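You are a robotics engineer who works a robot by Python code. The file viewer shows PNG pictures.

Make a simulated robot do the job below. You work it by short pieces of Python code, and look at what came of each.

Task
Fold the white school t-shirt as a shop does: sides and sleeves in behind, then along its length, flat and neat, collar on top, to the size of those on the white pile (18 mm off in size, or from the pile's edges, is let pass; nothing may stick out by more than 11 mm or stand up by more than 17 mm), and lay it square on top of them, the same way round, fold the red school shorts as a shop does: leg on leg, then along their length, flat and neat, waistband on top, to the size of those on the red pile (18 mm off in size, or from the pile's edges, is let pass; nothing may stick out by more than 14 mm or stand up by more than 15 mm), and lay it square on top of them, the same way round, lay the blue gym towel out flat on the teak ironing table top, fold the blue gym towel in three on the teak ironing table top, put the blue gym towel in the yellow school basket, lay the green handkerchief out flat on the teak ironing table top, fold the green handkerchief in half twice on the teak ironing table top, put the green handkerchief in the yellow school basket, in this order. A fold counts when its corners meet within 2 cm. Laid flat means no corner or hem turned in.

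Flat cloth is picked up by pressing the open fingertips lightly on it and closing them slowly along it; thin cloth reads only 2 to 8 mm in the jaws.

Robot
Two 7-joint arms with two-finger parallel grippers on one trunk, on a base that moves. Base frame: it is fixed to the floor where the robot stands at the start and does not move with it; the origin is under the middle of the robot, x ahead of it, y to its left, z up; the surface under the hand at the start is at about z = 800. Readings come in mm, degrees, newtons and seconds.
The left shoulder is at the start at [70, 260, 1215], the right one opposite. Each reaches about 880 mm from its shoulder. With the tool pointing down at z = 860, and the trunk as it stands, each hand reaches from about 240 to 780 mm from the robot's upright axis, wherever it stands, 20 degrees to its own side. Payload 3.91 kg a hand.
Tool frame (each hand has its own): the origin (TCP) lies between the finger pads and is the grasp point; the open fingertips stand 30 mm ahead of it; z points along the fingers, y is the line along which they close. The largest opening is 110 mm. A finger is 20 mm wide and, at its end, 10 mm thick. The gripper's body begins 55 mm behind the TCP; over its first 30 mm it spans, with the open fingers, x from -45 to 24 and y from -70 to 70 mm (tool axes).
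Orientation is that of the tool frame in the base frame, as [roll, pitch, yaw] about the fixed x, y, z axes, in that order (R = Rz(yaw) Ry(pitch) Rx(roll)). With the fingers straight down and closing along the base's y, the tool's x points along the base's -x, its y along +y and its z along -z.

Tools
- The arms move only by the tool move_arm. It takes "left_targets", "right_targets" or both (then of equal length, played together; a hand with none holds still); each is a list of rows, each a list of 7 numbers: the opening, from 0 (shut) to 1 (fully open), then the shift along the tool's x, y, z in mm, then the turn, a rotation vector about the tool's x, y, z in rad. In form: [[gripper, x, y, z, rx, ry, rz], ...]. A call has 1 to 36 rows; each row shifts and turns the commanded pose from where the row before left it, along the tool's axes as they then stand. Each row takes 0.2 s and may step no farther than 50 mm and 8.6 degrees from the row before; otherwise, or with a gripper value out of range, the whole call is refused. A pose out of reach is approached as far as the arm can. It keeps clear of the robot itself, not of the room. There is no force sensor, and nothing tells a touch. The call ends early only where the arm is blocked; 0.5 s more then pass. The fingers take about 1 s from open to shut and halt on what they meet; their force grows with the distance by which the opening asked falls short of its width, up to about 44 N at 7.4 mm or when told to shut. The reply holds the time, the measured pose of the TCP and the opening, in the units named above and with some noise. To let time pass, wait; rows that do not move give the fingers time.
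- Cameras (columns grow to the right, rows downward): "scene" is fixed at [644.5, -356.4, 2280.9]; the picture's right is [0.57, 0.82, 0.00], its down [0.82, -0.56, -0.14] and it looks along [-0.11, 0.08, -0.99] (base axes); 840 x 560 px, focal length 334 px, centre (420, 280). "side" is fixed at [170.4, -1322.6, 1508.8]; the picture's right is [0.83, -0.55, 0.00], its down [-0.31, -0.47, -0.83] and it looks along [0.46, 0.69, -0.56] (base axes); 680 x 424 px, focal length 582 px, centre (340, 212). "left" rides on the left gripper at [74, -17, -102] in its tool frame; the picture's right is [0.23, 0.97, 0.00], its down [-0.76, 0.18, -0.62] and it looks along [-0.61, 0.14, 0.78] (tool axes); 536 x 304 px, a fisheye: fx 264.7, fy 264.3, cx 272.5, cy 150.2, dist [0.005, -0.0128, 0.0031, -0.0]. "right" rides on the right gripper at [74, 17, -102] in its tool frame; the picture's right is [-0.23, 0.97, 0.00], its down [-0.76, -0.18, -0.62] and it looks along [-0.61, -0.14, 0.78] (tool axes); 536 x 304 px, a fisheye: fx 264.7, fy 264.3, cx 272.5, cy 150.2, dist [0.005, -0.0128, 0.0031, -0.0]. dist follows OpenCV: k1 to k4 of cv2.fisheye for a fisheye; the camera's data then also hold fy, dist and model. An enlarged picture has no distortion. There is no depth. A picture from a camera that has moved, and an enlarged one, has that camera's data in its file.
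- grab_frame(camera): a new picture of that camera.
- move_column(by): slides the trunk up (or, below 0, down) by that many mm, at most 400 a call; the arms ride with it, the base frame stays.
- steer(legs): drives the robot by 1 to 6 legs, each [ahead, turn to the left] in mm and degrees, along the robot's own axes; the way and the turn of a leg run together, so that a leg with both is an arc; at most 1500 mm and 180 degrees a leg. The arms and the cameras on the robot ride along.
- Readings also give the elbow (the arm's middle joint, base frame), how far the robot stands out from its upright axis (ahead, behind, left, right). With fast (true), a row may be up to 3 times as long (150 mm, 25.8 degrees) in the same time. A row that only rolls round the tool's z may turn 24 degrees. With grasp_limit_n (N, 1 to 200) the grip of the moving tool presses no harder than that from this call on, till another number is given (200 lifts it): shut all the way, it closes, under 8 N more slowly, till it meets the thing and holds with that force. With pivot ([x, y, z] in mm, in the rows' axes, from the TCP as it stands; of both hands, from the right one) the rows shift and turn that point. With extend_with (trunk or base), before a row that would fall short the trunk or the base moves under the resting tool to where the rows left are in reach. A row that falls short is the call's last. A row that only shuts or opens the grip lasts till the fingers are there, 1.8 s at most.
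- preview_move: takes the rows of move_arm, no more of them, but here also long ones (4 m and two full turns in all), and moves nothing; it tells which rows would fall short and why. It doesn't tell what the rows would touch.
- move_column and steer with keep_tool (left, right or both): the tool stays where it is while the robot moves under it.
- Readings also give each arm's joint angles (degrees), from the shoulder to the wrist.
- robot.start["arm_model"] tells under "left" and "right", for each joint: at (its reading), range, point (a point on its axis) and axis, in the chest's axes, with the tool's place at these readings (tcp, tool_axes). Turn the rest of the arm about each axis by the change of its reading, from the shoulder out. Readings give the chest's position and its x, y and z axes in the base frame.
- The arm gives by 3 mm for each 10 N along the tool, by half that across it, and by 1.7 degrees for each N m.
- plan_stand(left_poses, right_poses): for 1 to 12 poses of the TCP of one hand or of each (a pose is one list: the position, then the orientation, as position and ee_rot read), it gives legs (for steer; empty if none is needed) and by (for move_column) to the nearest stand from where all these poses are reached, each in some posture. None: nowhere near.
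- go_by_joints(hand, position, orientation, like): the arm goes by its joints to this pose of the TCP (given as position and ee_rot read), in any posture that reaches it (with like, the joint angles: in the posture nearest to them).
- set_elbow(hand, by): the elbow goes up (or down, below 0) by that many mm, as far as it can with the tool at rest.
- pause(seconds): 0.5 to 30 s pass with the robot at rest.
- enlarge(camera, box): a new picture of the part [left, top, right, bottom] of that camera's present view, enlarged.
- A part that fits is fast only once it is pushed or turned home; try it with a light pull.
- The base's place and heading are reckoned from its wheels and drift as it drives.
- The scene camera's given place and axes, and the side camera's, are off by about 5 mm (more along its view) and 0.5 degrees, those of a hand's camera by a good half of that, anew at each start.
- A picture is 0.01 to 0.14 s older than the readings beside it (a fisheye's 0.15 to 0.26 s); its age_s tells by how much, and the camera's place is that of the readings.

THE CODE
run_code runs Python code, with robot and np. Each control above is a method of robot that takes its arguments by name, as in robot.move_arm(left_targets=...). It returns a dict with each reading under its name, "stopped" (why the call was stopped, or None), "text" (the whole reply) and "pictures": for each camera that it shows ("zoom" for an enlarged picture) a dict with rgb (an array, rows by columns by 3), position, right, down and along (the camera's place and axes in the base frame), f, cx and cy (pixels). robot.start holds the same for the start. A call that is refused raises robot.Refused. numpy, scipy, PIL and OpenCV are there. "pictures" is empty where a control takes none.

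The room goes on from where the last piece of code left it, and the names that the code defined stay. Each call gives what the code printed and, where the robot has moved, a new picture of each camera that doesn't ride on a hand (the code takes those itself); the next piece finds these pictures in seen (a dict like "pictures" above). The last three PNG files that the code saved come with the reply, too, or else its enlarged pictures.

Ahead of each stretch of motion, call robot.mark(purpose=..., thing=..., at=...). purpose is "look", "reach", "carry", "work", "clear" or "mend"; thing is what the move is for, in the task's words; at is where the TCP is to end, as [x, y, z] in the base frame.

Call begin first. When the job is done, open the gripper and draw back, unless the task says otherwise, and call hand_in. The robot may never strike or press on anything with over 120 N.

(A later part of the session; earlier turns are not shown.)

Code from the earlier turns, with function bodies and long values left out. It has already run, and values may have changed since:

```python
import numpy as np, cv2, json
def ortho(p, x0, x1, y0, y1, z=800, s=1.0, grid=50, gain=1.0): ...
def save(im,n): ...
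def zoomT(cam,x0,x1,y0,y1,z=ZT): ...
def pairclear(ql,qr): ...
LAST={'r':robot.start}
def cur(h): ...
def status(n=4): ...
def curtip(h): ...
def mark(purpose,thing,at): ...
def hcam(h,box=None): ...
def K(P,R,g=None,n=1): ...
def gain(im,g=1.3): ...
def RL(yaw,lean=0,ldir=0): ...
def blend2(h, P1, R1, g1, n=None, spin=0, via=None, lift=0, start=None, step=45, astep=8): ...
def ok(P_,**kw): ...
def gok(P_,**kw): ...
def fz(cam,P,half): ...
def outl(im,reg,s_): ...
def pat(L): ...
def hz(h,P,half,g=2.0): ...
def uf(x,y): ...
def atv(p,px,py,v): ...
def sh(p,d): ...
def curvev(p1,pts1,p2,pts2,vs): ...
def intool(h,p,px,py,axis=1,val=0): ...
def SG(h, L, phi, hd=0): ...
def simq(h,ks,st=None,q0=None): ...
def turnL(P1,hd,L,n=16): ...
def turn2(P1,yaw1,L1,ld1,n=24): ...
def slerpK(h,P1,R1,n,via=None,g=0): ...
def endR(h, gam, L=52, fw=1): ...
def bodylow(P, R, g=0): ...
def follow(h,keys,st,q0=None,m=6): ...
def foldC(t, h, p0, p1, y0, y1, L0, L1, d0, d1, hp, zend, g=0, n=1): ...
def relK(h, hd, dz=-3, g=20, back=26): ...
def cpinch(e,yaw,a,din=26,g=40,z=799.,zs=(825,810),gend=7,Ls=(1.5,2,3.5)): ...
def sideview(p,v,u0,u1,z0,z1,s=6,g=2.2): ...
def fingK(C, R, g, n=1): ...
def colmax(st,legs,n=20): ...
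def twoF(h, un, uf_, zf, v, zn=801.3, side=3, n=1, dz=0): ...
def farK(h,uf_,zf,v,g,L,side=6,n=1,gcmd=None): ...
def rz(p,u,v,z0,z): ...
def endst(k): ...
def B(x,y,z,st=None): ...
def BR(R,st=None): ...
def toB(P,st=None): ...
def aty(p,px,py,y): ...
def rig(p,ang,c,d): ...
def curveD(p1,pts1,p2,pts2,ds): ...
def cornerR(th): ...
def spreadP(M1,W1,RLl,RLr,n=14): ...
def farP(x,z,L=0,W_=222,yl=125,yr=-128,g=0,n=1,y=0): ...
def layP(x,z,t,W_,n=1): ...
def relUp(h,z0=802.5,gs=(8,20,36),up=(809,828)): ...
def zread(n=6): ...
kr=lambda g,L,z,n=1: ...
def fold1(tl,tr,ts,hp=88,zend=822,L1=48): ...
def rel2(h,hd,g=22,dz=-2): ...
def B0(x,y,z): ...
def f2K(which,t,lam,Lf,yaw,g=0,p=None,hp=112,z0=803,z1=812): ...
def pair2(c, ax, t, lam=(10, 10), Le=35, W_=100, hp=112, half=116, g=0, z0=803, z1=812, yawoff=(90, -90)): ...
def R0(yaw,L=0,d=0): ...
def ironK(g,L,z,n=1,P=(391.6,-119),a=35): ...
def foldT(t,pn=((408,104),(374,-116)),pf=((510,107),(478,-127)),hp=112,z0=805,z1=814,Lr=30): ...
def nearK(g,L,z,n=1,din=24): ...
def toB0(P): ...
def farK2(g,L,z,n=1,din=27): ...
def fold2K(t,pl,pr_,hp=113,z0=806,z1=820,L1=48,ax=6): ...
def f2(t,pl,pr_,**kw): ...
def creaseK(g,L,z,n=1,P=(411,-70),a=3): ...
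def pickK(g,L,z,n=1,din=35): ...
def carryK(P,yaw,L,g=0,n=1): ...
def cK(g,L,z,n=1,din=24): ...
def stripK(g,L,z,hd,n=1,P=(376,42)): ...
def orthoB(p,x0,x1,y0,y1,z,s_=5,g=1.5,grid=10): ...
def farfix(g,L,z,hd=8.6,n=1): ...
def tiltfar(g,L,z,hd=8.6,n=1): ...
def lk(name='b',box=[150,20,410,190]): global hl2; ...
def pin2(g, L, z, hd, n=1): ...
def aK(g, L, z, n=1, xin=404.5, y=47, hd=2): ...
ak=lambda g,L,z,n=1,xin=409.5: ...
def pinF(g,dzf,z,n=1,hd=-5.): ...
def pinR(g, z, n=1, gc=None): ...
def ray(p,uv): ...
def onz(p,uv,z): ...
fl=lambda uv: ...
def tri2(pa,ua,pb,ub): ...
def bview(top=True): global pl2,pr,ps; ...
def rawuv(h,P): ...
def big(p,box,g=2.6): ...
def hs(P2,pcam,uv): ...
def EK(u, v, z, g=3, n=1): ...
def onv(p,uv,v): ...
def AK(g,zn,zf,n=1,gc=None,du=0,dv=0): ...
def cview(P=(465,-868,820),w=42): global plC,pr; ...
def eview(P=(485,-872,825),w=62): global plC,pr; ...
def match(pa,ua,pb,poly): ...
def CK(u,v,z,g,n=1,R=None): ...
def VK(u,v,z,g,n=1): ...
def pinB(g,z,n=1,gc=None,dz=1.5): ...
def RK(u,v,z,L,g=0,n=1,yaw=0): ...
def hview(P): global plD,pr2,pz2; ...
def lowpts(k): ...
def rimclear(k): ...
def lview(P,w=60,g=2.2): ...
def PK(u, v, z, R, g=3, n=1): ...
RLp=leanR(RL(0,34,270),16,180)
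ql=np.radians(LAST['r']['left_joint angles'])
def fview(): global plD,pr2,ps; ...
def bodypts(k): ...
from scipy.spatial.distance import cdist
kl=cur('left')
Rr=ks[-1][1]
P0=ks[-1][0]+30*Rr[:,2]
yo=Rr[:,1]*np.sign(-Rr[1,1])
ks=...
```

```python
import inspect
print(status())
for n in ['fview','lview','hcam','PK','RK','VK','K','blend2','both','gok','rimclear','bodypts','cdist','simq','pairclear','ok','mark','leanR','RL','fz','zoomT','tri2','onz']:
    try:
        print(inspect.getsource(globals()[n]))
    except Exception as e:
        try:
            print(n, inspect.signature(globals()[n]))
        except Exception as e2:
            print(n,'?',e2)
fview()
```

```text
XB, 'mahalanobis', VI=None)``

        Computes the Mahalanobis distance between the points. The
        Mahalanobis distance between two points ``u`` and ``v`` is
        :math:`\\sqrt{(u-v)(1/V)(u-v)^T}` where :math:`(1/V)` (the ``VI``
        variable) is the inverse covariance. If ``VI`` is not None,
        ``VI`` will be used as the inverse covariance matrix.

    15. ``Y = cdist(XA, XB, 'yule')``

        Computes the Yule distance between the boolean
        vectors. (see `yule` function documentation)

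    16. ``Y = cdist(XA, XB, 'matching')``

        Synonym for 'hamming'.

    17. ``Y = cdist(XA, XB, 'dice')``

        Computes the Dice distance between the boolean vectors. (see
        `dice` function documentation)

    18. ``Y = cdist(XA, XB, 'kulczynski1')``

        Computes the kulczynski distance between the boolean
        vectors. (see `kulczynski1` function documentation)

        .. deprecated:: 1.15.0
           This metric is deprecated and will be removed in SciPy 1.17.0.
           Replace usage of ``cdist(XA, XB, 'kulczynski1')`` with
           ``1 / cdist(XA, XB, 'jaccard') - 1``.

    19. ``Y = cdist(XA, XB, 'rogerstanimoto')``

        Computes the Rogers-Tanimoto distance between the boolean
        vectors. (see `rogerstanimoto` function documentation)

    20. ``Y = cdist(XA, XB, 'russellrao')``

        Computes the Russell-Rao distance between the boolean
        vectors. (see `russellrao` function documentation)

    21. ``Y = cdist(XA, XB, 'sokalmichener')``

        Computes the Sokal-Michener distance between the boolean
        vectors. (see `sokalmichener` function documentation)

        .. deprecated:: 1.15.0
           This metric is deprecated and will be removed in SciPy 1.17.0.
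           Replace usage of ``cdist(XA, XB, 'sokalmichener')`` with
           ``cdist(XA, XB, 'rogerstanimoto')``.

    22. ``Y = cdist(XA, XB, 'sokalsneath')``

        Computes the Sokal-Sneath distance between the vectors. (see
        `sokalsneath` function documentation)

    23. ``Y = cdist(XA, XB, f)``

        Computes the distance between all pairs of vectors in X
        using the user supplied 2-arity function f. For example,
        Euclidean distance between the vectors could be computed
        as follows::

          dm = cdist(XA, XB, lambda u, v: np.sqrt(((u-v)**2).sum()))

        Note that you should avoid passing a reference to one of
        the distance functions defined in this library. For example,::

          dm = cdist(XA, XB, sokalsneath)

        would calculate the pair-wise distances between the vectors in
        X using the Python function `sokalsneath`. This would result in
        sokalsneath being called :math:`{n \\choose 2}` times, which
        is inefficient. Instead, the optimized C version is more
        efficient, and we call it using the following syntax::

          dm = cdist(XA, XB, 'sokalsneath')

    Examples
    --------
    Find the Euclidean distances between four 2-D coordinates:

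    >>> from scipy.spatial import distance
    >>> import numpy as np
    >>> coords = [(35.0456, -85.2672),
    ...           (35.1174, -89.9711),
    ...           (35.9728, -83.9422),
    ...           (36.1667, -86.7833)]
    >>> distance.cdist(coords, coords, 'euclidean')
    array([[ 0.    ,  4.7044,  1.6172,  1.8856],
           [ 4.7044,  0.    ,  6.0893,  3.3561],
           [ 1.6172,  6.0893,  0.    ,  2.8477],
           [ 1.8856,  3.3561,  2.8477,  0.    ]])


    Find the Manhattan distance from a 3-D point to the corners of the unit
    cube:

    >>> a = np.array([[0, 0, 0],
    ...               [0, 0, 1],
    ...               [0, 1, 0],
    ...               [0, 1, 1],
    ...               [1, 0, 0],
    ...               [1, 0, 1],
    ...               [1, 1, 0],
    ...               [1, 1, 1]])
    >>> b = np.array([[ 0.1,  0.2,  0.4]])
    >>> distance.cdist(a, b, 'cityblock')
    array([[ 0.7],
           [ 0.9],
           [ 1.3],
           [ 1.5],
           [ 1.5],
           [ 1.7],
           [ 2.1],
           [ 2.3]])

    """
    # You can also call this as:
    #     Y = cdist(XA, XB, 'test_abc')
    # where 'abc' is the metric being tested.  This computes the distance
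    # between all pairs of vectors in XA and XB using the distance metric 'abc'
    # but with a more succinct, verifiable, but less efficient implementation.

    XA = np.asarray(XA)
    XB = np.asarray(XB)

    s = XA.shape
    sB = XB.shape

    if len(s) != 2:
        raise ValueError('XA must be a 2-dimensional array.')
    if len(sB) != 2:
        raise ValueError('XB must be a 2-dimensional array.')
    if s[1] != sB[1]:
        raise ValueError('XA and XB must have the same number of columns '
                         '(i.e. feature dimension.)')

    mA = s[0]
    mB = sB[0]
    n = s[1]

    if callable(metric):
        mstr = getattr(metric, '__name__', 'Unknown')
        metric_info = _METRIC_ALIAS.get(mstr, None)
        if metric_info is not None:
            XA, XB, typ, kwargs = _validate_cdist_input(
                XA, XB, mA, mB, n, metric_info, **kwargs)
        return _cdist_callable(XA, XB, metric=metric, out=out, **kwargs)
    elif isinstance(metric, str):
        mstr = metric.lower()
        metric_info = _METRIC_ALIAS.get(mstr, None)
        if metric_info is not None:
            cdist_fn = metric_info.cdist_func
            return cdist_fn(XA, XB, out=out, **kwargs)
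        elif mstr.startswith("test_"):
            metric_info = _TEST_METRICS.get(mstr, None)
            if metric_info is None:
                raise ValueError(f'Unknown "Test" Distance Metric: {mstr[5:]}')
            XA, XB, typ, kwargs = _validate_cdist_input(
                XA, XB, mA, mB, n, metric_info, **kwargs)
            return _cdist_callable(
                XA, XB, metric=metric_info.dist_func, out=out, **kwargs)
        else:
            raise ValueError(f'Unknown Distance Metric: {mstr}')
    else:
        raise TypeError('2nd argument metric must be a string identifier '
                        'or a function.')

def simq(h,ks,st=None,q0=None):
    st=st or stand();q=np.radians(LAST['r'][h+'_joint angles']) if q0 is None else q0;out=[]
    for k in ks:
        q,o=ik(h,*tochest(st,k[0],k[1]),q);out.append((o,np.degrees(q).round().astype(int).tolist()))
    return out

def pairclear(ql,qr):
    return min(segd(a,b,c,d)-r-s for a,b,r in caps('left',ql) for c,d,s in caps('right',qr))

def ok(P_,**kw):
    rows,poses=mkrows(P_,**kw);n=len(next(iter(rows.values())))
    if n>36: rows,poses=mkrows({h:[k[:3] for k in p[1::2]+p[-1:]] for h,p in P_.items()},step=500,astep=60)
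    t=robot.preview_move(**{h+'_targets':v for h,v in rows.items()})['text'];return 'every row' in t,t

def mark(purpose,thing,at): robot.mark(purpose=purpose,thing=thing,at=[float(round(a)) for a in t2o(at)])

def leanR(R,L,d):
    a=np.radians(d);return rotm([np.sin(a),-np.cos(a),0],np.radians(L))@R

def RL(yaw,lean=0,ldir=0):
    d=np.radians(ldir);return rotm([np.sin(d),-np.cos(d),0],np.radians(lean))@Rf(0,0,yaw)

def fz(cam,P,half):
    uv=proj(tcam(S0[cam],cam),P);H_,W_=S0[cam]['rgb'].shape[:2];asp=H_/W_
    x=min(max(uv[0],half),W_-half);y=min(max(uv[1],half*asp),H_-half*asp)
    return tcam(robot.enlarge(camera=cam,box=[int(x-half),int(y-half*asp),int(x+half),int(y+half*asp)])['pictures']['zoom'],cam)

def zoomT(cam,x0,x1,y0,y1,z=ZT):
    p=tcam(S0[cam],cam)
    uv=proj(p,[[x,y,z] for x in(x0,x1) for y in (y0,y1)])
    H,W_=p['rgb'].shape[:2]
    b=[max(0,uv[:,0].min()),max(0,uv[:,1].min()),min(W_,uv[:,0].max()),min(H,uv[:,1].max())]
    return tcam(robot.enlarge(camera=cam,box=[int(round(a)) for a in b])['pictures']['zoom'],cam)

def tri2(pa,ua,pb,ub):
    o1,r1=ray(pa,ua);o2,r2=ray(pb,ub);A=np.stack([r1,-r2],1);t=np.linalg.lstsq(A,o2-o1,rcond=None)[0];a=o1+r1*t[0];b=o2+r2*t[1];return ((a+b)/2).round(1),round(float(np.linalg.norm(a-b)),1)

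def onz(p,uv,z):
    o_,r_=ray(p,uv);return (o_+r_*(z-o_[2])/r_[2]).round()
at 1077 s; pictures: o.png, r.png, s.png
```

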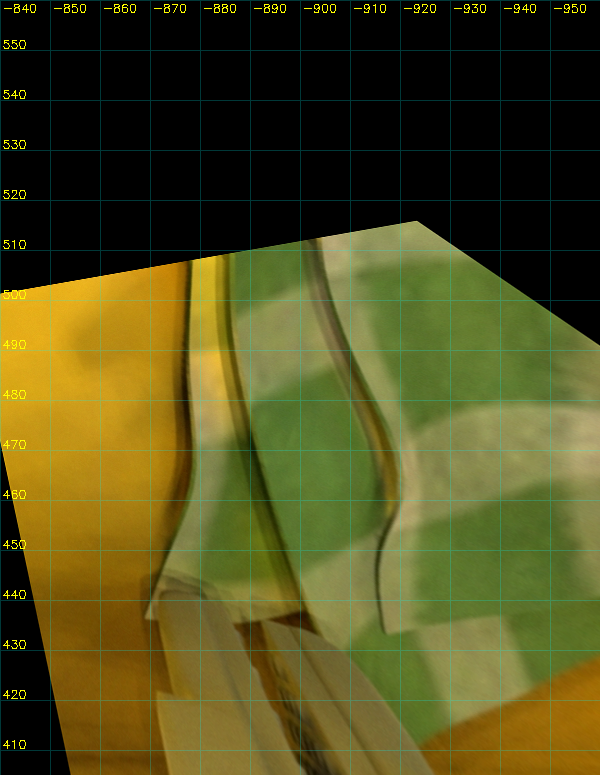

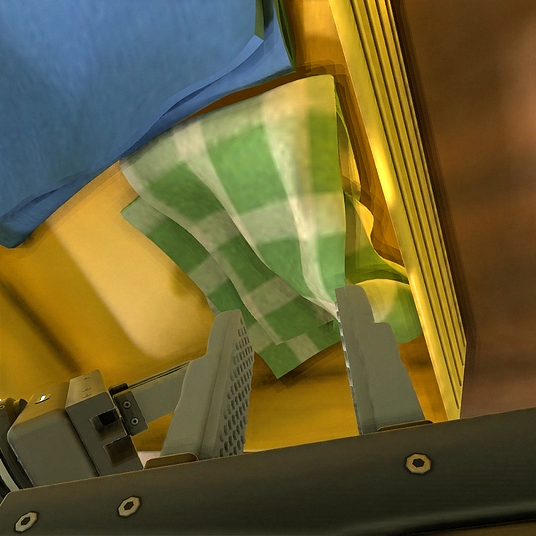

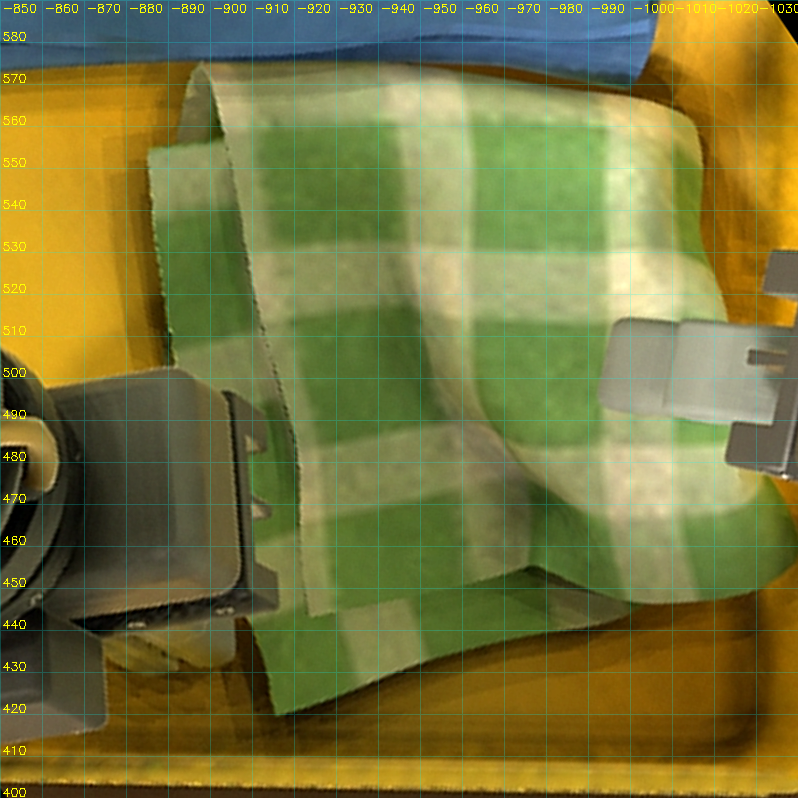

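```python
print(status())
print(curtip('left'),curtip('right'))
```

```text
left tcp [ 439.8 -866.8  837.4] err [-1.  -2.8  1.9] rerr 0.5 gap 3.5 q [  73  -19 -113   75  -32   -4   15] elb [ 550. -503. 1135.]
right tcp [ 486.  -993.3  914.6] err [-2.  -1.5  0.2] rerr 0.2 gap 33.8 q [  94   69 -114  113  -56    8  -44] elb [  266. -1175.  1246.]
t 1077.2 stand [ 136.  -547.1   -9.7 1248.3]
{'left': (array([ 754.4, -661.4,  837.4]), array([[ 0.9 ,  0.44, -0.02],
       [ 0.34, -0.72, -0.61],
       [-0.28,  0.54, -0.79]]), 3.5), 'right': (array([ 842.4, -763.4,  914.6]), array([[ 0.99,  0.13, -0.05],
       [ 0.14, -0.93,  0.35],
       [ 0.  , -0.36, -0.93]]), 33.8), 'base': array([ 357.9, -471.5,   11.1]), 'chest': array([ 357.2, -469.8, 1248.3])}
[ 433.97 -880.7   811.62] [ 490.45 -981.37  886.38]
at 1077 s; pictures: none, as the robot has not moved
```

```python
def handpts(k,h):
    P,R,g=k[0],k[1],(k[2] or 0)*110
    c0=-17 if h=='left' else 17
    body=[[x,y,z] for x in(-24,0,24) for y in np.linspace(-70,70,15) for z in np.linspace(-55,-130,8)]+[[-45,y,z] for y in(-22,0,22) for z in(-55,-75,-95)]+[[74+a,c0+b,-102+c] for a in(-20,0,20) for b in(-20,0,20) for c in(-20,0,20)]
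    f=[[x,s*(g/2+t*(10+max(0,(10-z))*0.15)),z] for x in(-10,0,10) for s in(-1,1) for t in(0,1) for z in np.linspace(30,-55,18)]
    return P+np.array(body)@R.T,P+np.array(f)@R.T
def rimc(k,h):
    W=np.vstack(handpts(k,h));du=np.minimum(abs(W[:,0]-403),abs(W[:,0]-722));dv=np.minimum(abs(W[:,1]+695),abs(W[:,1]+1028))
    inu=(W[:,0]>395)&(W[:,0]<730);inv=(W[:,1]<-688)&(W[:,1]>-1035)
    d=np.minimum(np.where(inv,du,999),np.where(inu,dv,999));return round(float(np.hypot(d,np.maximum(0,W[:,2]-866)).min()),1)
def PKl(u,v,z,R,g,n=1): return PK(u,v,z,R,g,n)
kl=PK(441,-872,803.5,RLp,12)
print('left R',RLp.round(2),rimc(kl,'left'))
Lb,Lf=handpts(kl,'left')
res=[]
for yaw in(-120,-100,-90,-75,-60,-45,-30,-13,0,20,40,60,90):
  for L in(10,15,20,25,30):
    for d in(60,80,100,120,140,160):
        R=RL(yaw,L,d);sc=[]
        for (u,v) in((430,-945),(438,-917)):
            k=PK(u,v,804.5,R,0);b,f=handpts(k,'right')
            sc.append((rimc(k,'right'),cdist(np.vstack([b,f]),Lb).min(),cdist(b,Lf).min(),cdist(f,Lf).min()))
        sc=np.array(sc).min(0)
        if sc[0]>11 and sc[1]>25 and sc[2]>20: res.append((yaw,L,d,*sc.round()))
for r in res: print(r)
```

```text
left R [[ 0.96  0.15 -0.23]
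 [ 0.   -0.83 -0.56]
 [-0.28  0.54 -0.8 ]] 17.0
at 1077 s; pictures: none, as the robot has not moved
```

```python
res=[]
for yaw in range(-130,131,15):
  for L in(0,10,15,20,25,30,36,42):
    for d in(20,40,60,80,100,120,140,160,180):
        if L==0 and d>20: continue
        R=RL(yaw,L,d);sc=[]
        for (u,v) in((430,-945),(438,-917)):
            k=PK(u,v,804.5,R,0);b,f=handpts(k,'right')
            sc.append((rimc(k,'right'),cdist(np.vstack([b,f]),Lb).min(),cdist(b,Lf).min(),cdist(f,Lf).min()))
        sc=np.array(sc).min(0)
        res.append((round(min(sc[0]*1.6,sc[1],sc[2],sc[3]*3),1),yaw,L,d,*sc.round()))
res.sort(reverse=True)
for r in res[:25]: print([float(a) for a in r])
```

```text
[15.5, -85.0, 36.0, 140.0, 10.0, 16.0, 42.0, 6.0]
[15.2, -100.0, 25.0, 80.0, 10.0, 20.0, 45.0, 7.0]
[13.5, -100.0, 30.0, 120.0, 9.0, 17.0, 44.0, 5.0]
[13.0, -85.0, 30.0, 120.0, 8.0, 21.0, 44.0, 7.0]
[12.6, -100.0, 20.0, 80.0, 13.0, 13.0, 37.0, 6.0]
[12.6, -115.0, 20.0, 60.0, 8.0, 13.0, 33.0, 7.0]
[10.8, -85.0, 25.0, 120.0, 8.0, 11.0, 38.0, 6.0]
[10.2, -100.0, 25.0, 100.0, 6.0, 17.0, 42.0, 6.0]
[9.8, -85.0, 20.0, 80.0, 11.0, 10.0, 35.0, 5.0]
[9.6, -85.0, 25.0, 80.0, 6.0, 16.0, 44.0, 5.0]
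[9.6, -100.0, 30.0, 100.0, 6.0, 27.0, 51.0, 6.0]
[9.4, -70.0, 25.0, 100.0, 6.0, 13.0, 39.0, 4.0]
[9.4, -85.0, 42.0, 120.0, 6.0, 32.0, 61.0, 8.0]
[9.4, -85.0, 20.0, 140.0, 8.0, 9.0, 22.0, 6.0]
[9.2, -100.0, 36.0, 140.0, 10.0, 12.0, 40.0, 3.0]
[9.1, 20.0, 15.0, 20.0, 8.0, 9.0, 17.0, 14.0]
[9.0, -100.0, 42.0, 140.0, 6.0, 19.0, 46.0, 4.0]
[8.9, 65.0, 20.0, 60.0, 8.0, 9.0, 47.0, 7.0]
[8.9, -100.0, 15.0, 120.0, 8.0, 9.0, 23.0, 3.0]
[8.9, -115.0, 25.0, 120.0, 10.0, 9.0, 33.0, 5.0]
[8.8, -70.0, 36.0, 160.0, 7.0, 9.0, 26.0, 6.0]
[8.8, -85.0, 25.0, 100.0, 6.0, 19.0, 43.0, 6.0]
[8.6, 65.0, 36.0, 140.0, 6.0, 9.0, 45.0, 3.0]
[8.5, -100.0, 15.0, 80.0, 16.0, 8.0, 29.0, 6.0]
[8.2, -100.0, 20.0, 100.0, 6.0, 8.0, 34.0, 6.0]
at 1077 s; pictures: none, as the robot has not moved
```

```python
res=[]
kl=PK(441,-872,803.5,RLp,8);Lb,Lf=handpts(kl,'left')
for yaw in range(-112,-77,4):
  for L in(20,23,26,29,32,36):
    for d in(70,80,90,100,110,120,130,140):
        R=RL(yaw,L,d);sc=[]
        for (u,v) in((430,-945),(436,-920)):
            k=PK(u,v,804.5,R,0);b,f=handpts(k,'right')
            sc.append((rimc(k,'right'),cdist(np.vstack([b,f]),Lb).min(),cdist(b,Lf).min(),cdist(f,Lf).min()))
        sc=np.array(sc).min(0)
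        res.append((round(min(sc[0]*1.6,sc[1],sc[2],sc[3]*3),1),yaw,L,d,*sc.round()))
res.sort(reverse=True)
for r in res[:14]:
    R=RL(*r[1:4]);print([float(a) for a in r],simq('right',[PK(430,-945,804.5,R,0)]),R[2].round(2))
```

```text
[17.6, -100.0, 23.0, 80.0, 11.0, 21.0, 48.0, 11.0] [(True, [78, 68, -113, 117, -44, -2, 42])] [-0.39 -0.   -0.92]
[16.9, -88.0, 23.0, 90.0, 11.0, 17.0, 47.0, 10.0] [(True, [79, 66, -114, 115, -47, 1, 32])] [-0.39 -0.01 -0.92]
[16.6, -96.0, 23.0, 80.0, 10.0, 19.0, 48.0, 11.0] [(True, [78, 68, -114, 117, -44, -3, 38])] [-0.39 -0.03 -0.92]
[16.6, -108.0, 20.0, 70.0, 11.0, 17.0, 42.0, 12.0] [(True, [78, 68, -114, 120, -44, -10, 51])] [-0.34 -0.01 -0.94]
[16.5, -108.0, 36.0, 140.0, 11.0, 17.0, 43.0, 6.0] [(True, [80, 49, -114, 95, -69, 25, 51])] [-0.22  0.54 -0.81]
[16.3, -96.0, 36.0, 140.0, 10.0, 17.0, 46.0, 9.0] [(True, [80, 50, -115, 95, -68, 26, 39])] [-0.33  0.49 -0.81]
[15.8, -92.0, 36.0, 140.0, 10.0, 18.0, 47.0, 11.0] [(True, [80, 50, -115, 95, -68, 26, 35])] [-0.36  0.46 -0.81]
[15.7, -84.0, 23.0, 90.0, 10.0, 16.0, 47.0, 10.0] [(True, [79, 66, -114, 115, -47, 1, 28])] [-0.39 -0.04 -0.92]
[15.7, -92.0, 23.0, 80.0, 10.0, 17.0, 47.0, 10.0] [(True, [78, 68, -114, 117, -44, -3, 34])] [-0.39 -0.05 -0.92]
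[15.7, -104.0, 36.0, 140.0, 11.0, 16.0, 45.0, 7.0] [(True, [80, 49, -114, 95, -69, 25, 47])] [-0.26  0.53 -0.81]
[15.7, -104.0, 32.0, 130.0, 10.0, 17.0, 47.0, 8.0] [(True, [80, 55, -113, 101, -63, 20, 48])] [-0.31  0.43 -0.85]
[15.5, -100.0, 36.0, 140.0, 10.0, 15.0, 46.0, 8.0] [(True, [80, 50, -114, 95, -68, 25, 43])] [-0.29  0.51 -0.81]
[15.5, -112.0, 26.0, 120.0, 10.0, 16.0, 41.0, 6.0] [(True, [80, 59, -113, 109, -58, 11, 59])] [-0.27  0.35 -0.9 ]
[15.4, -108.0, 32.0, 130.0, 10.0, 15.0, 46.0, 7.0] [(True, [80, 55, -113, 101, -63, 20, 52])] [-0.28  0.45 -0.85]
at 1077 s; pictures: none, as the robot has not moved
```

```python
RRp=RL(-100,23,80)
def LK(u,v,z,R=RRp,g=0,n=1):
    xs=R[:,0]*np.sign(-R[2,0]);return K(np.array([u,v,z])-xs*9,R,g,n)
kh=LK(433,-947,826)
Ph=kh[0]+kh[1][:,2]*30
ks=blend2('right',Ph,RRp,0,n=14,via=(450,-985,915))
klc=(cur('left')[0],cur('left')[1],3/110);Lb,Lf=handpts(klc,'left')
for k in ks:
    b,f=handpts(k,'right');print((k[0]+k[1][:,2]*30).round(),rimc(k,'right'),cdist(np.vstack([b,f]),np.vstack([Lb,Lf])).min().round(),f[:,2].min().round())
sq=simq('right',ks);print(sq[-1],all(s[0] for s in sq),min(pairclear(np.radians(LAST['r']['left_joint angles']),np.radians(s[1])) for s in sq))
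print(ok({'right':ks})[0])
```

```text
[ 487. -982.  889.] 24.3 66.0 879.0
[ 483. -982.  891.] 26.6 66.0 881.0
[ 478. -981.  893.] 29.2 67.0 883.0
[ 472. -980.  894.] 31.8 68.0 885.0
[ 467. -978.  893.] 34.5 69.0 884.0
[ 461. -976.  891.] 37.2 69.0 883.0
[ 456. -973.  886.] 37.1 68.0 879.0
[ 451. -968.  881.] 31.5 68.0 874.0
[ 447. -964.  873.] 26.5 69.0 867.0
[ 443. -958.  864.] 23.4 66.0 858.0
[ 440. -953.  855.] 21.5 58.0 849.0
[ 438. -948.  845.] 19.4 51.0 841.0
[ 436. -943.  837.] 15.7 44.0 832.0
[ 434. -939.  830.] 13.3 40.0 826.0
(True, [82, 70, -114, 120, -46, -2, 44]) True 36.06256648009624
True
at 1077 s; pictures: scene, side
```

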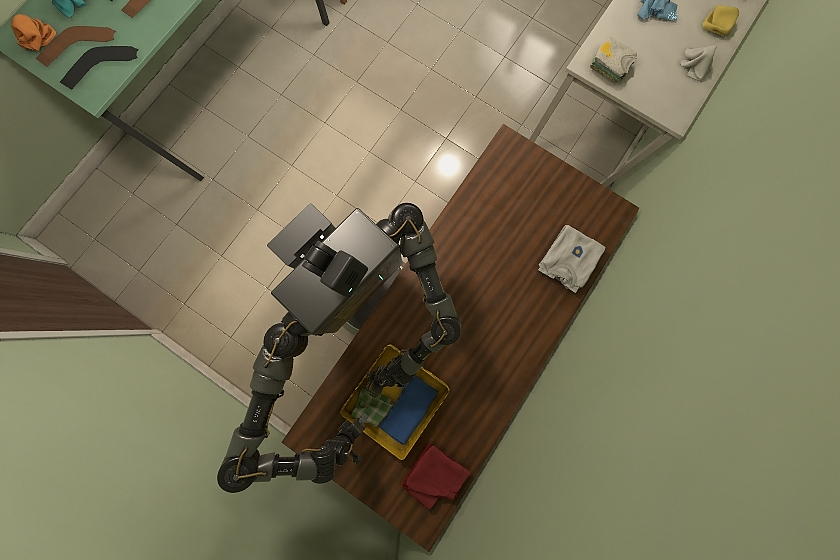

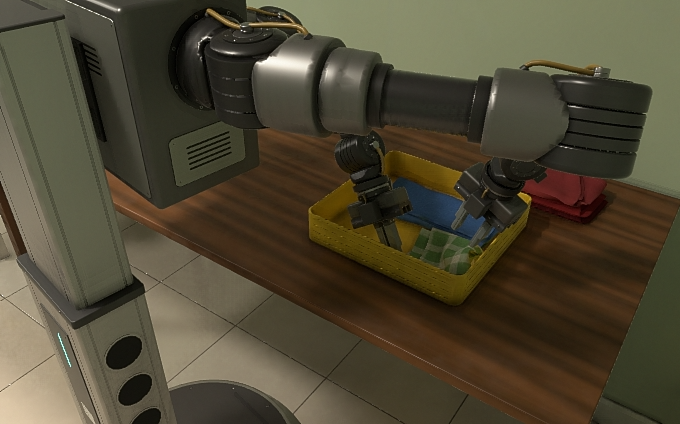

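```python
mark('mend','green handkerchief',Ph)
r=gok({'right':ks});print(status())
plD=lview((450,-905,812),100);save(ortho(plD,405,520,-980,-850,z=807,s=5,grid=10,gain=2.2),'o')
pr2=hcam('right',[130,20,400,210]);save(gain(pr2['rgb'],1.9),'r')
ps=zoomT('scene',400,590,-1030,-850,z=815);save(ortho(ps,400,590,-1040,-850,z=808,s=4.2,grid=10,gain=1.8),'s')
```

```text
left tcp [ 439.4 -866.9  837.4] err [-1.4 -2.9  1.9] rerr 0.5 gap 3.5 q [  73  -19 -113   75  -32   -4   15] elb [ 548. -502. 1136.]
right tcp [ 432.7 -952.   858.9] err [ 0.3 -1.6  1.8] rerr 0.3 gap 0.1 q [  82   70 -115  120  -46   -2   43] elb [  249. -1183.  1216.]
t 1080.4 stand [ 135.2 -546.5   -9.7 1248.7]
{'left': (array([ 754.1, -661.6,  837.4]), array([[ 0.9 ,  0.44, -0.02],
       [ 0.34, -0.72, -0.61],
       [-0.28,  0.54, -0.79]]), 3.5), 'right': (array([ 777.9, -743.6,  858.9]), array([[ 0.18, -0.98, -0.07],
       [-0.9 , -0.19,  0.39],
       [-0.39, -0.  , -0.92]]), 0.1), 'base': array([ 357.9, -471.5,   11.1]), 'chest': array([ 356.2, -469.6, 1248.7])}
at 1080 s; pictures: scene, side, o.png, r.png, s.png
```

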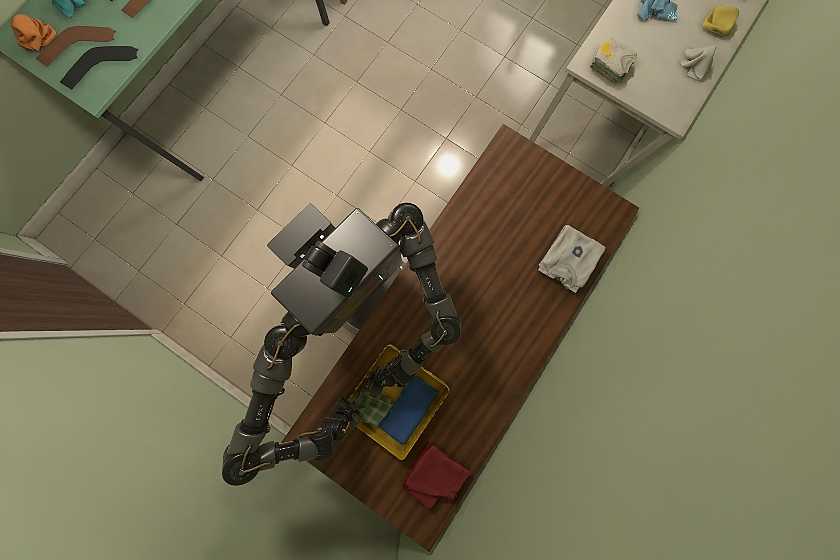

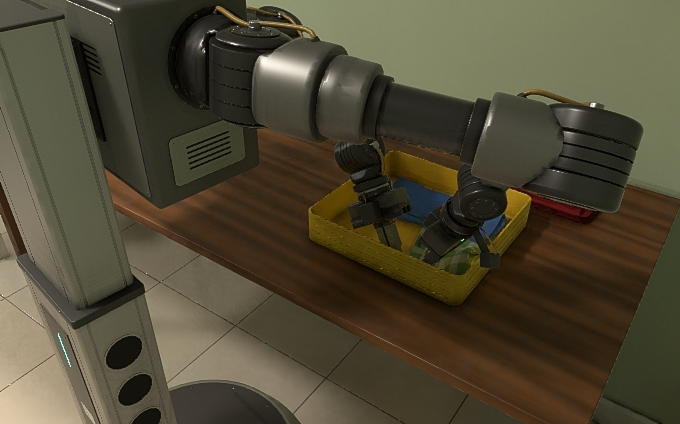

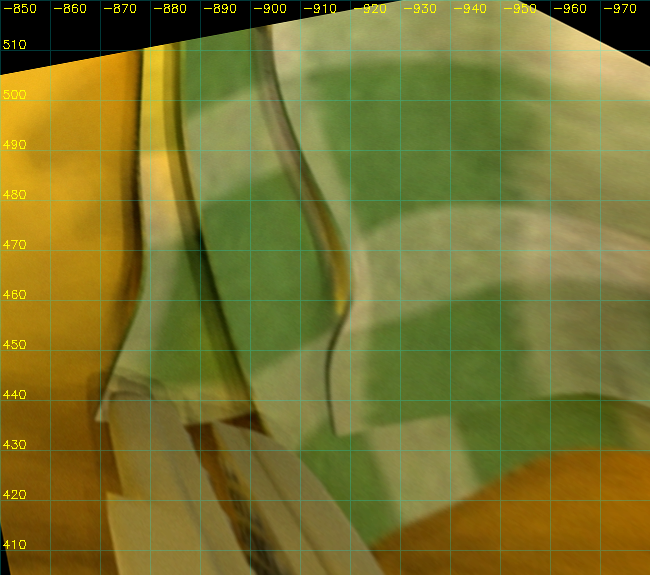

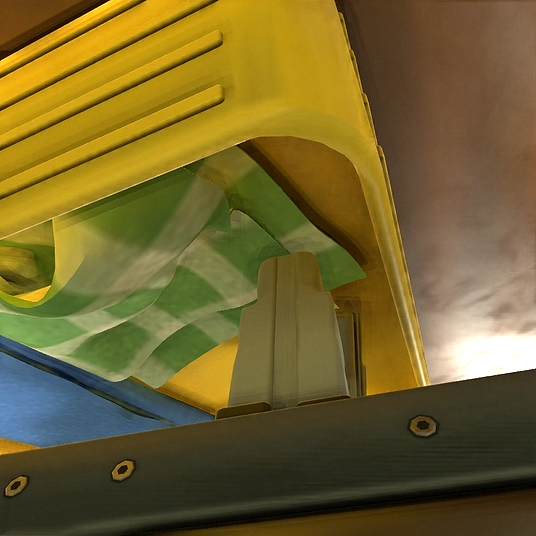

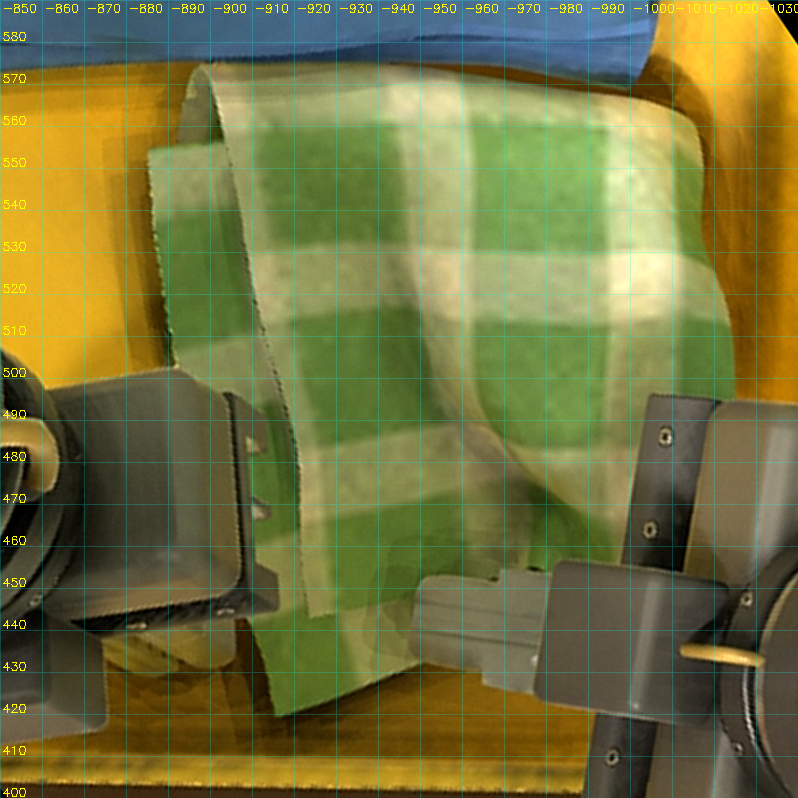

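```python
mark('mend','green handkerchief',(432,-932,803))
kr=[LK(429,-947,810,n=2),LK(429,-947,802,n=3)]
kl=[PK(441,-872,803.5,RLp,8,2),PK(441,-872,803,RLp,8,3)]
print([rimc(k,'right') for k in kr])
r=gok({'left':kl,'right':kr});status()
r=gok({'right':[LK(432,-932,802,n=5)]});status()
def fv2():
    global plD,pr2,ps
    plD=lview((450,-905,812),100);save(ortho(plD,405,520,-980,-850,z=807,s=5,grid=10,gain=2.2),'o')
    pr2=hcam('right',[130,20,400,210]);save(gain(pr2['rgb'],1.9),'r')
    ps=zoomT('scene',400,590,-1030,-850,z=815);save(ortho(ps,400,590,-1040,-850,z=808,s=4.2,grid=10,gain=1.8),'s')
fv2()
```

```text
[6.0, 3.9]
left tcp [ 440.2 -867.3  837.7] err [-1.  -1.3  1.3] rerr 0.1 gap 6.2 q [  73  -19 -113   75  -32   -4   15] elb [ 550. -506. 1137.]
right tcp [ 428.2 -949.6  835.2] err [-0.2  0.7  2.1] rerr 0.4 gap 0.1 q [  78   69 -115  118  -43   -3   41] elb [  255. -1180.  1203.]
t 1081.8 stand [ 135.7 -545.4   -9.7 1250.8]
left tcp [ 441.4 -867.7  839.4] err [ 0.2 -1.7  3. ] rerr 0.3 gap 6.4 q [  73  -19 -113   75  -32   -4   15] elb [ 551. -504. 1140.]
right tcp [ 432.1 -937.4  837. ] err [ 0.7 -2.   3.9] rerr 0.3 gap 0.1 q [  78   68 -115  119  -43   -5   43] elb [  261. -1176.  1202.]
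t 1083.1 stand [ 136.  -545.5   -9.7 1250.7]
at 1083 s; pictures: scene, side, o.png, r.png, s.png
```

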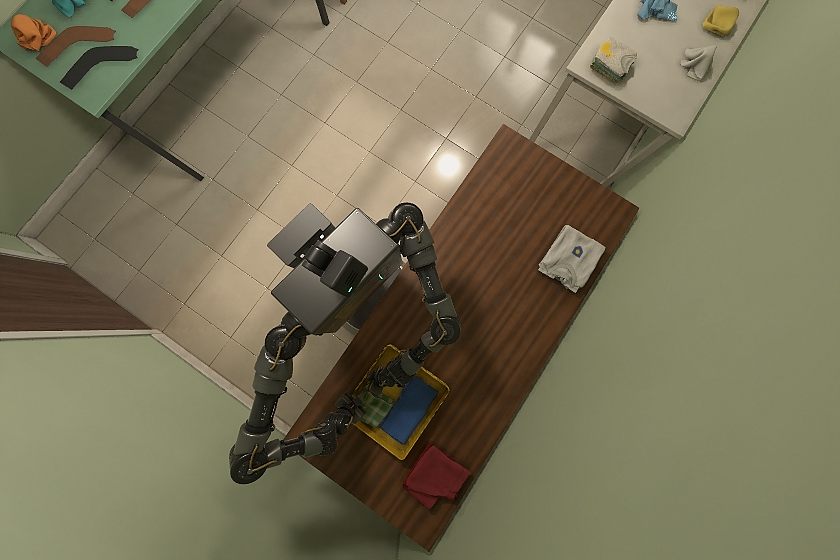

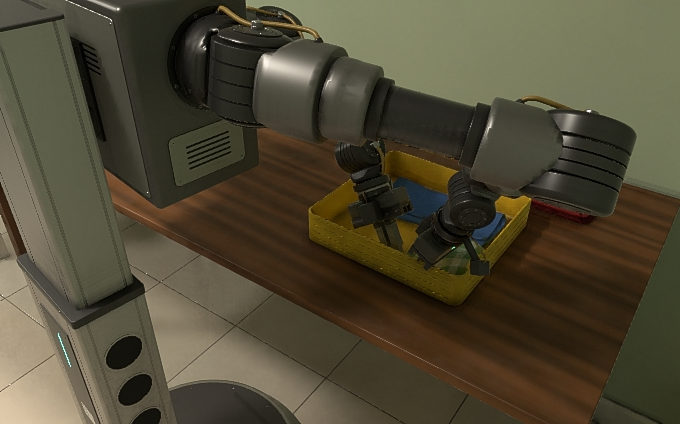

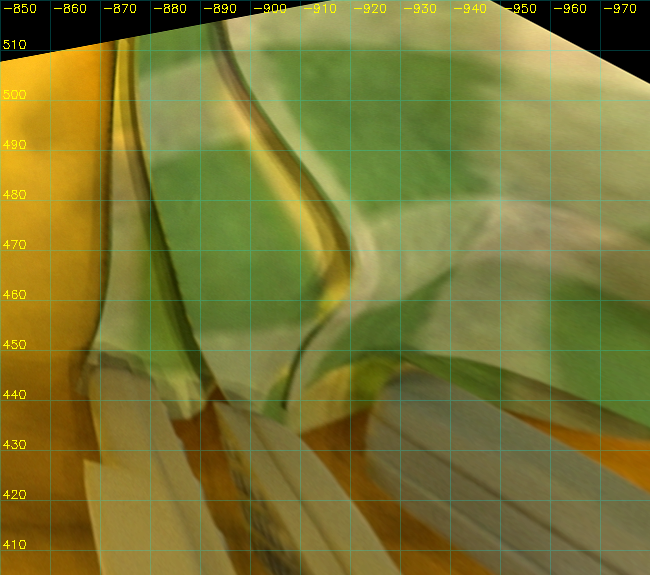

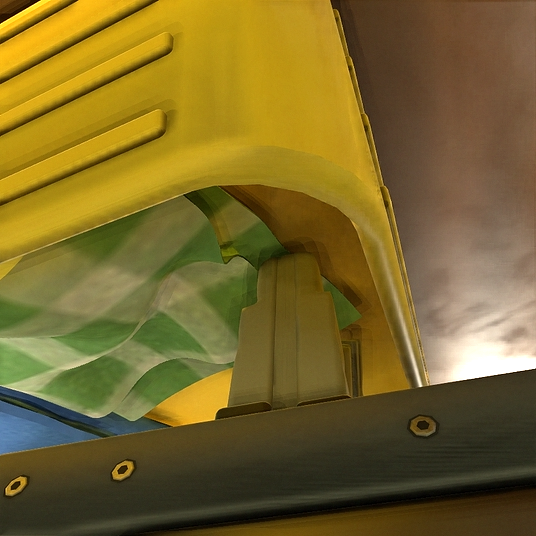

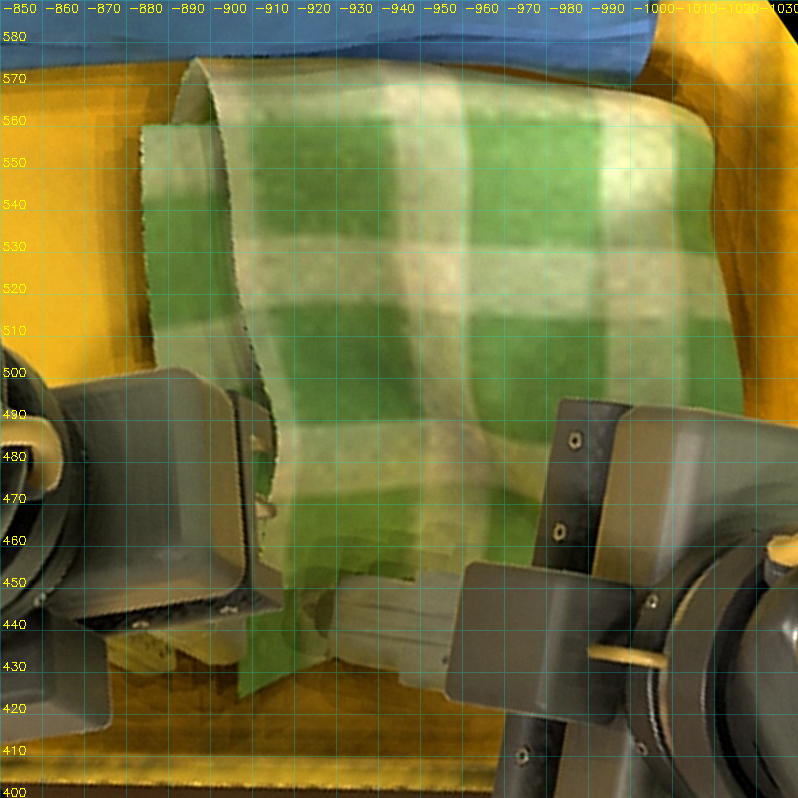

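```python
kr=[LK(434,-917,802,n=6)];kl=[PK(434,-872,803,RLp,8,6)]
b,f=handpts(kr[0],'right');Lb,Lf=handpts(kl[0],'left')
print(rimc(kr[0],'right'),rimc(kl[0],'left'),cdist(np.vstack([b,f]),Lb).min(),cdist(f,Lf).min())
mark('mend','green handkerchief',(434,-917,803))
r=gok({'left':kl,'right':kr});status();fv2()
```

```text
8.5 9.9 15.915263438611706 8.195485879733113
left tcp [ 433.3 -868.1  839.2] err [-0.9 -2.1  2.8] rerr 0.3 gap 6.4 q [  73  -19 -113   76  -32   -6   15] elb [ 550. -508. 1135.]
right tcp [ 435.2 -921.9  837.3] err [ 1.8 -1.5  4.2] rerr 0.3 gap 0.1 q [  77   66 -114  121  -43   -7   46] elb [  274. -1172.  1197.]
t 1084.7 stand [ 136.1 -545.5   -9.7 1250.7]
at 1085 s; pictures: scene, side, o.png, r.png, s.png
```

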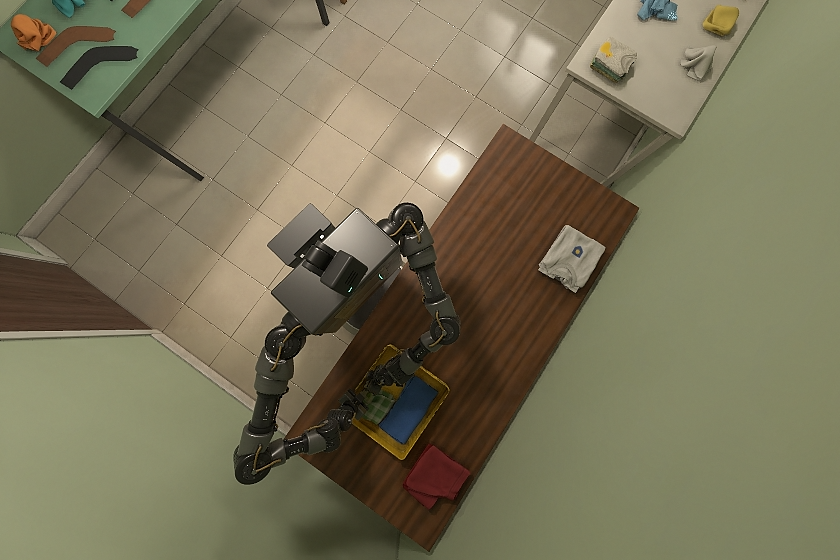

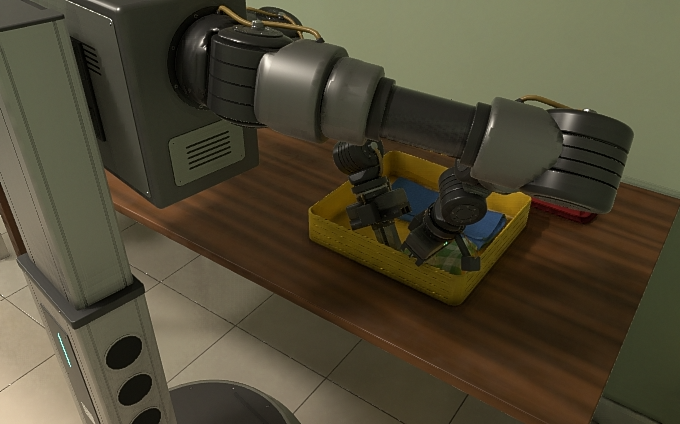

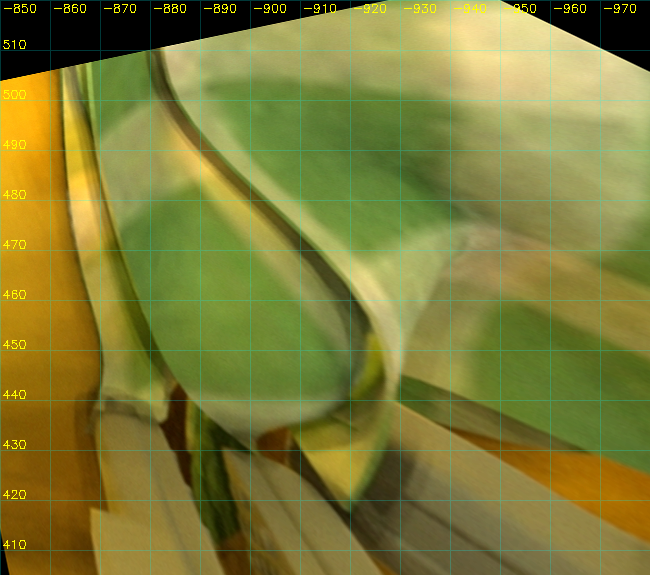

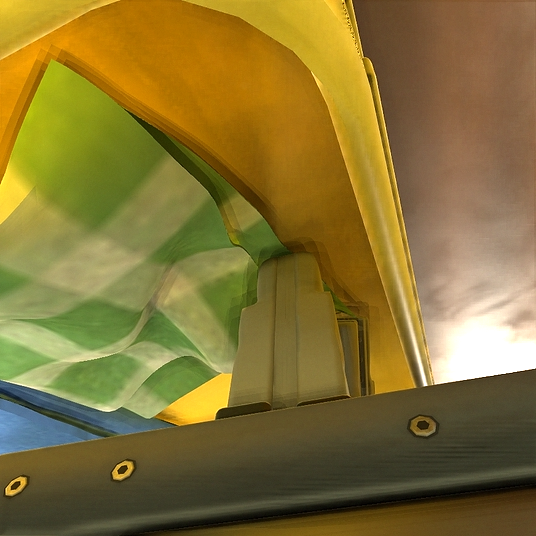

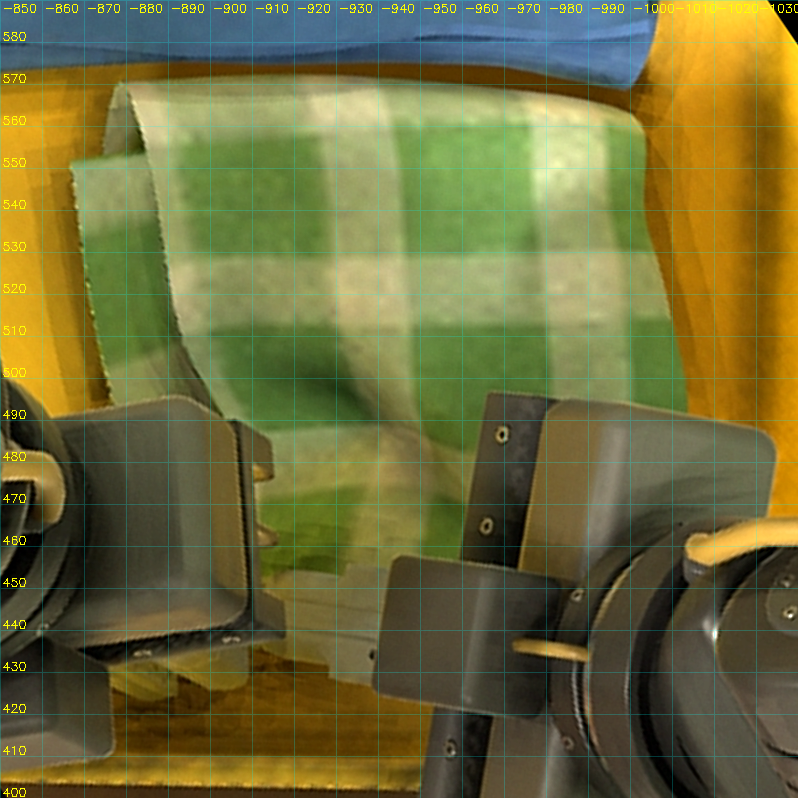

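```python
kr=[LK(434,-920,812,n=2),LK(436,-935,835,n=2),LK(445,-975,870,n=2)]
mark('clear','green handkerchief',(445,-975,870))
r=gok({'right':kr});status();fv2()
```

```text
left tcp [ 433.1 -868.3  839.2] err [-1.1 -2.3  2.8] rerr 0.3 gap 6.5 q [  73  -19 -113   76  -32   -6   15] elb [ 551. -508. 1137.]
right tcp [ 445.  -981.2  900.6] err [ 0.6 -2.8 -0.5] rerr 0.2 gap 0.1 q [  89   74 -112  119  -54    6   43] elb [  234. -1188.  1233.]
t 1086.4 stand [ 136.1 -545.9   -9.7 1249. ]
at 1086 s; pictures: scene, side, o.png, r.png, s.png
```

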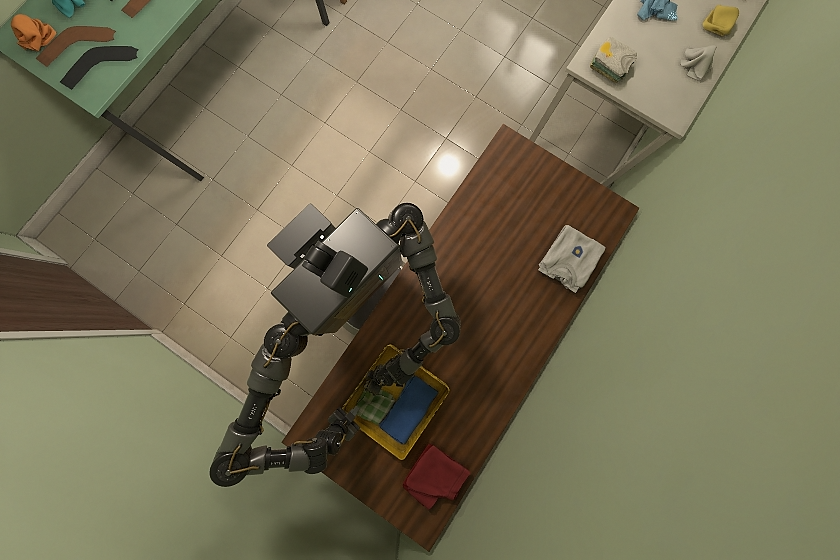

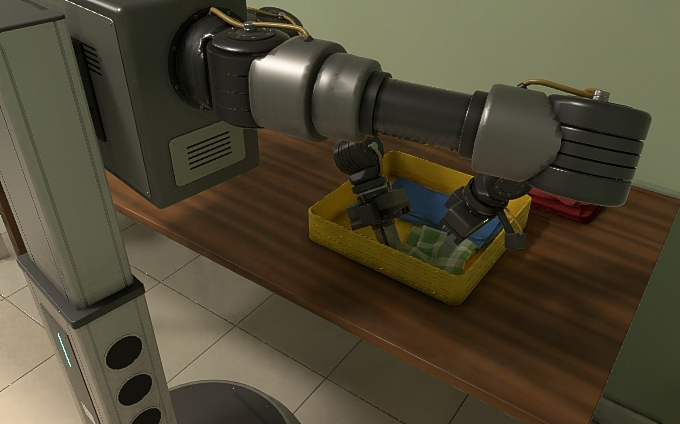

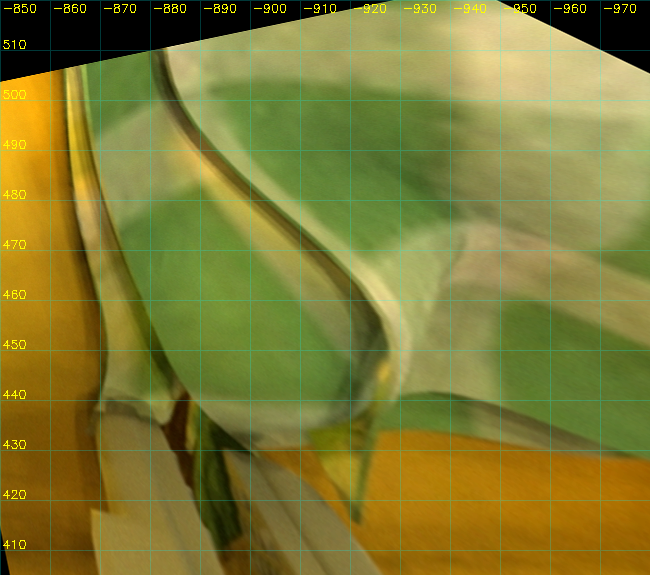

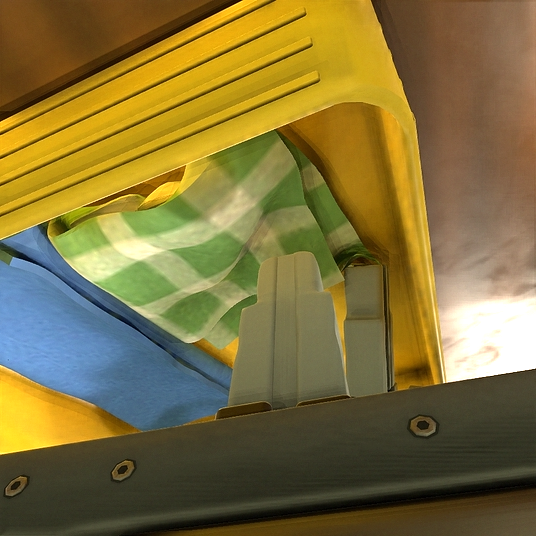

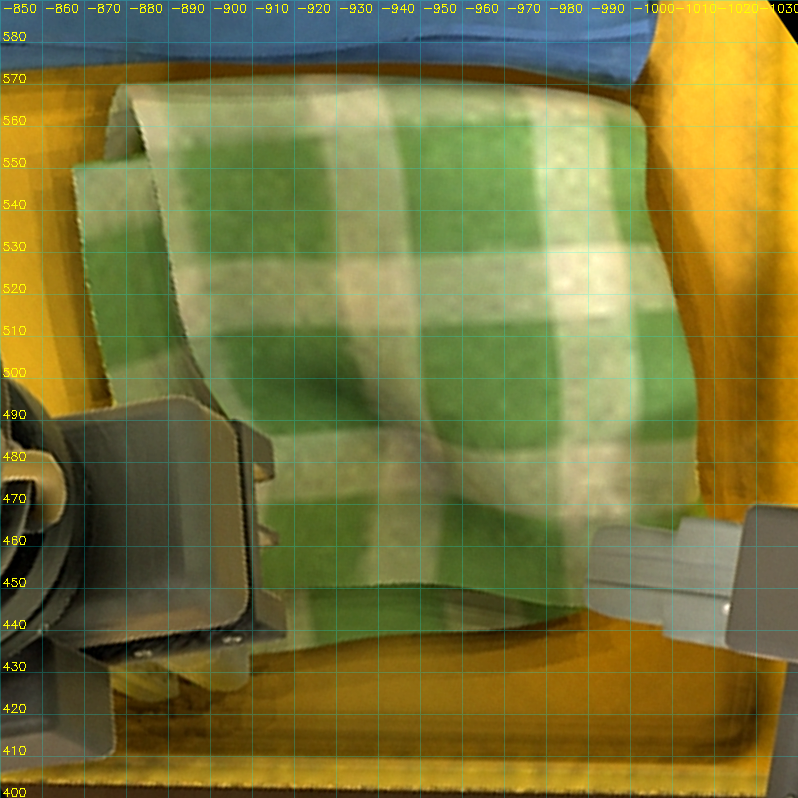

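```python
pl=lview((440,-890,812),50);save(gain(pl['rgb'],2.3),'l')
a,b=rawuv('right',(435,-885,810));pr=hcam('right',[int(a-50),int(b-40),int(a+50),int(b+40)]);save(gain(pr['rgb'],2.2),'r')
pz=fz('side',(470,-930,815),42);save(gain(pz['rgb'],2.2),'z')
print(pl['position'],pr['position'],pz['position'],ps['position'])
```

```text
[ 527.02 -794.45  888.26] [  408.63 -1088.82   967.98] [ -314.98 -1297.19  1508.02] [ 473.87 -563.   2281.01]
at 1086 s; pictures: l.png, r.png, z.png
```

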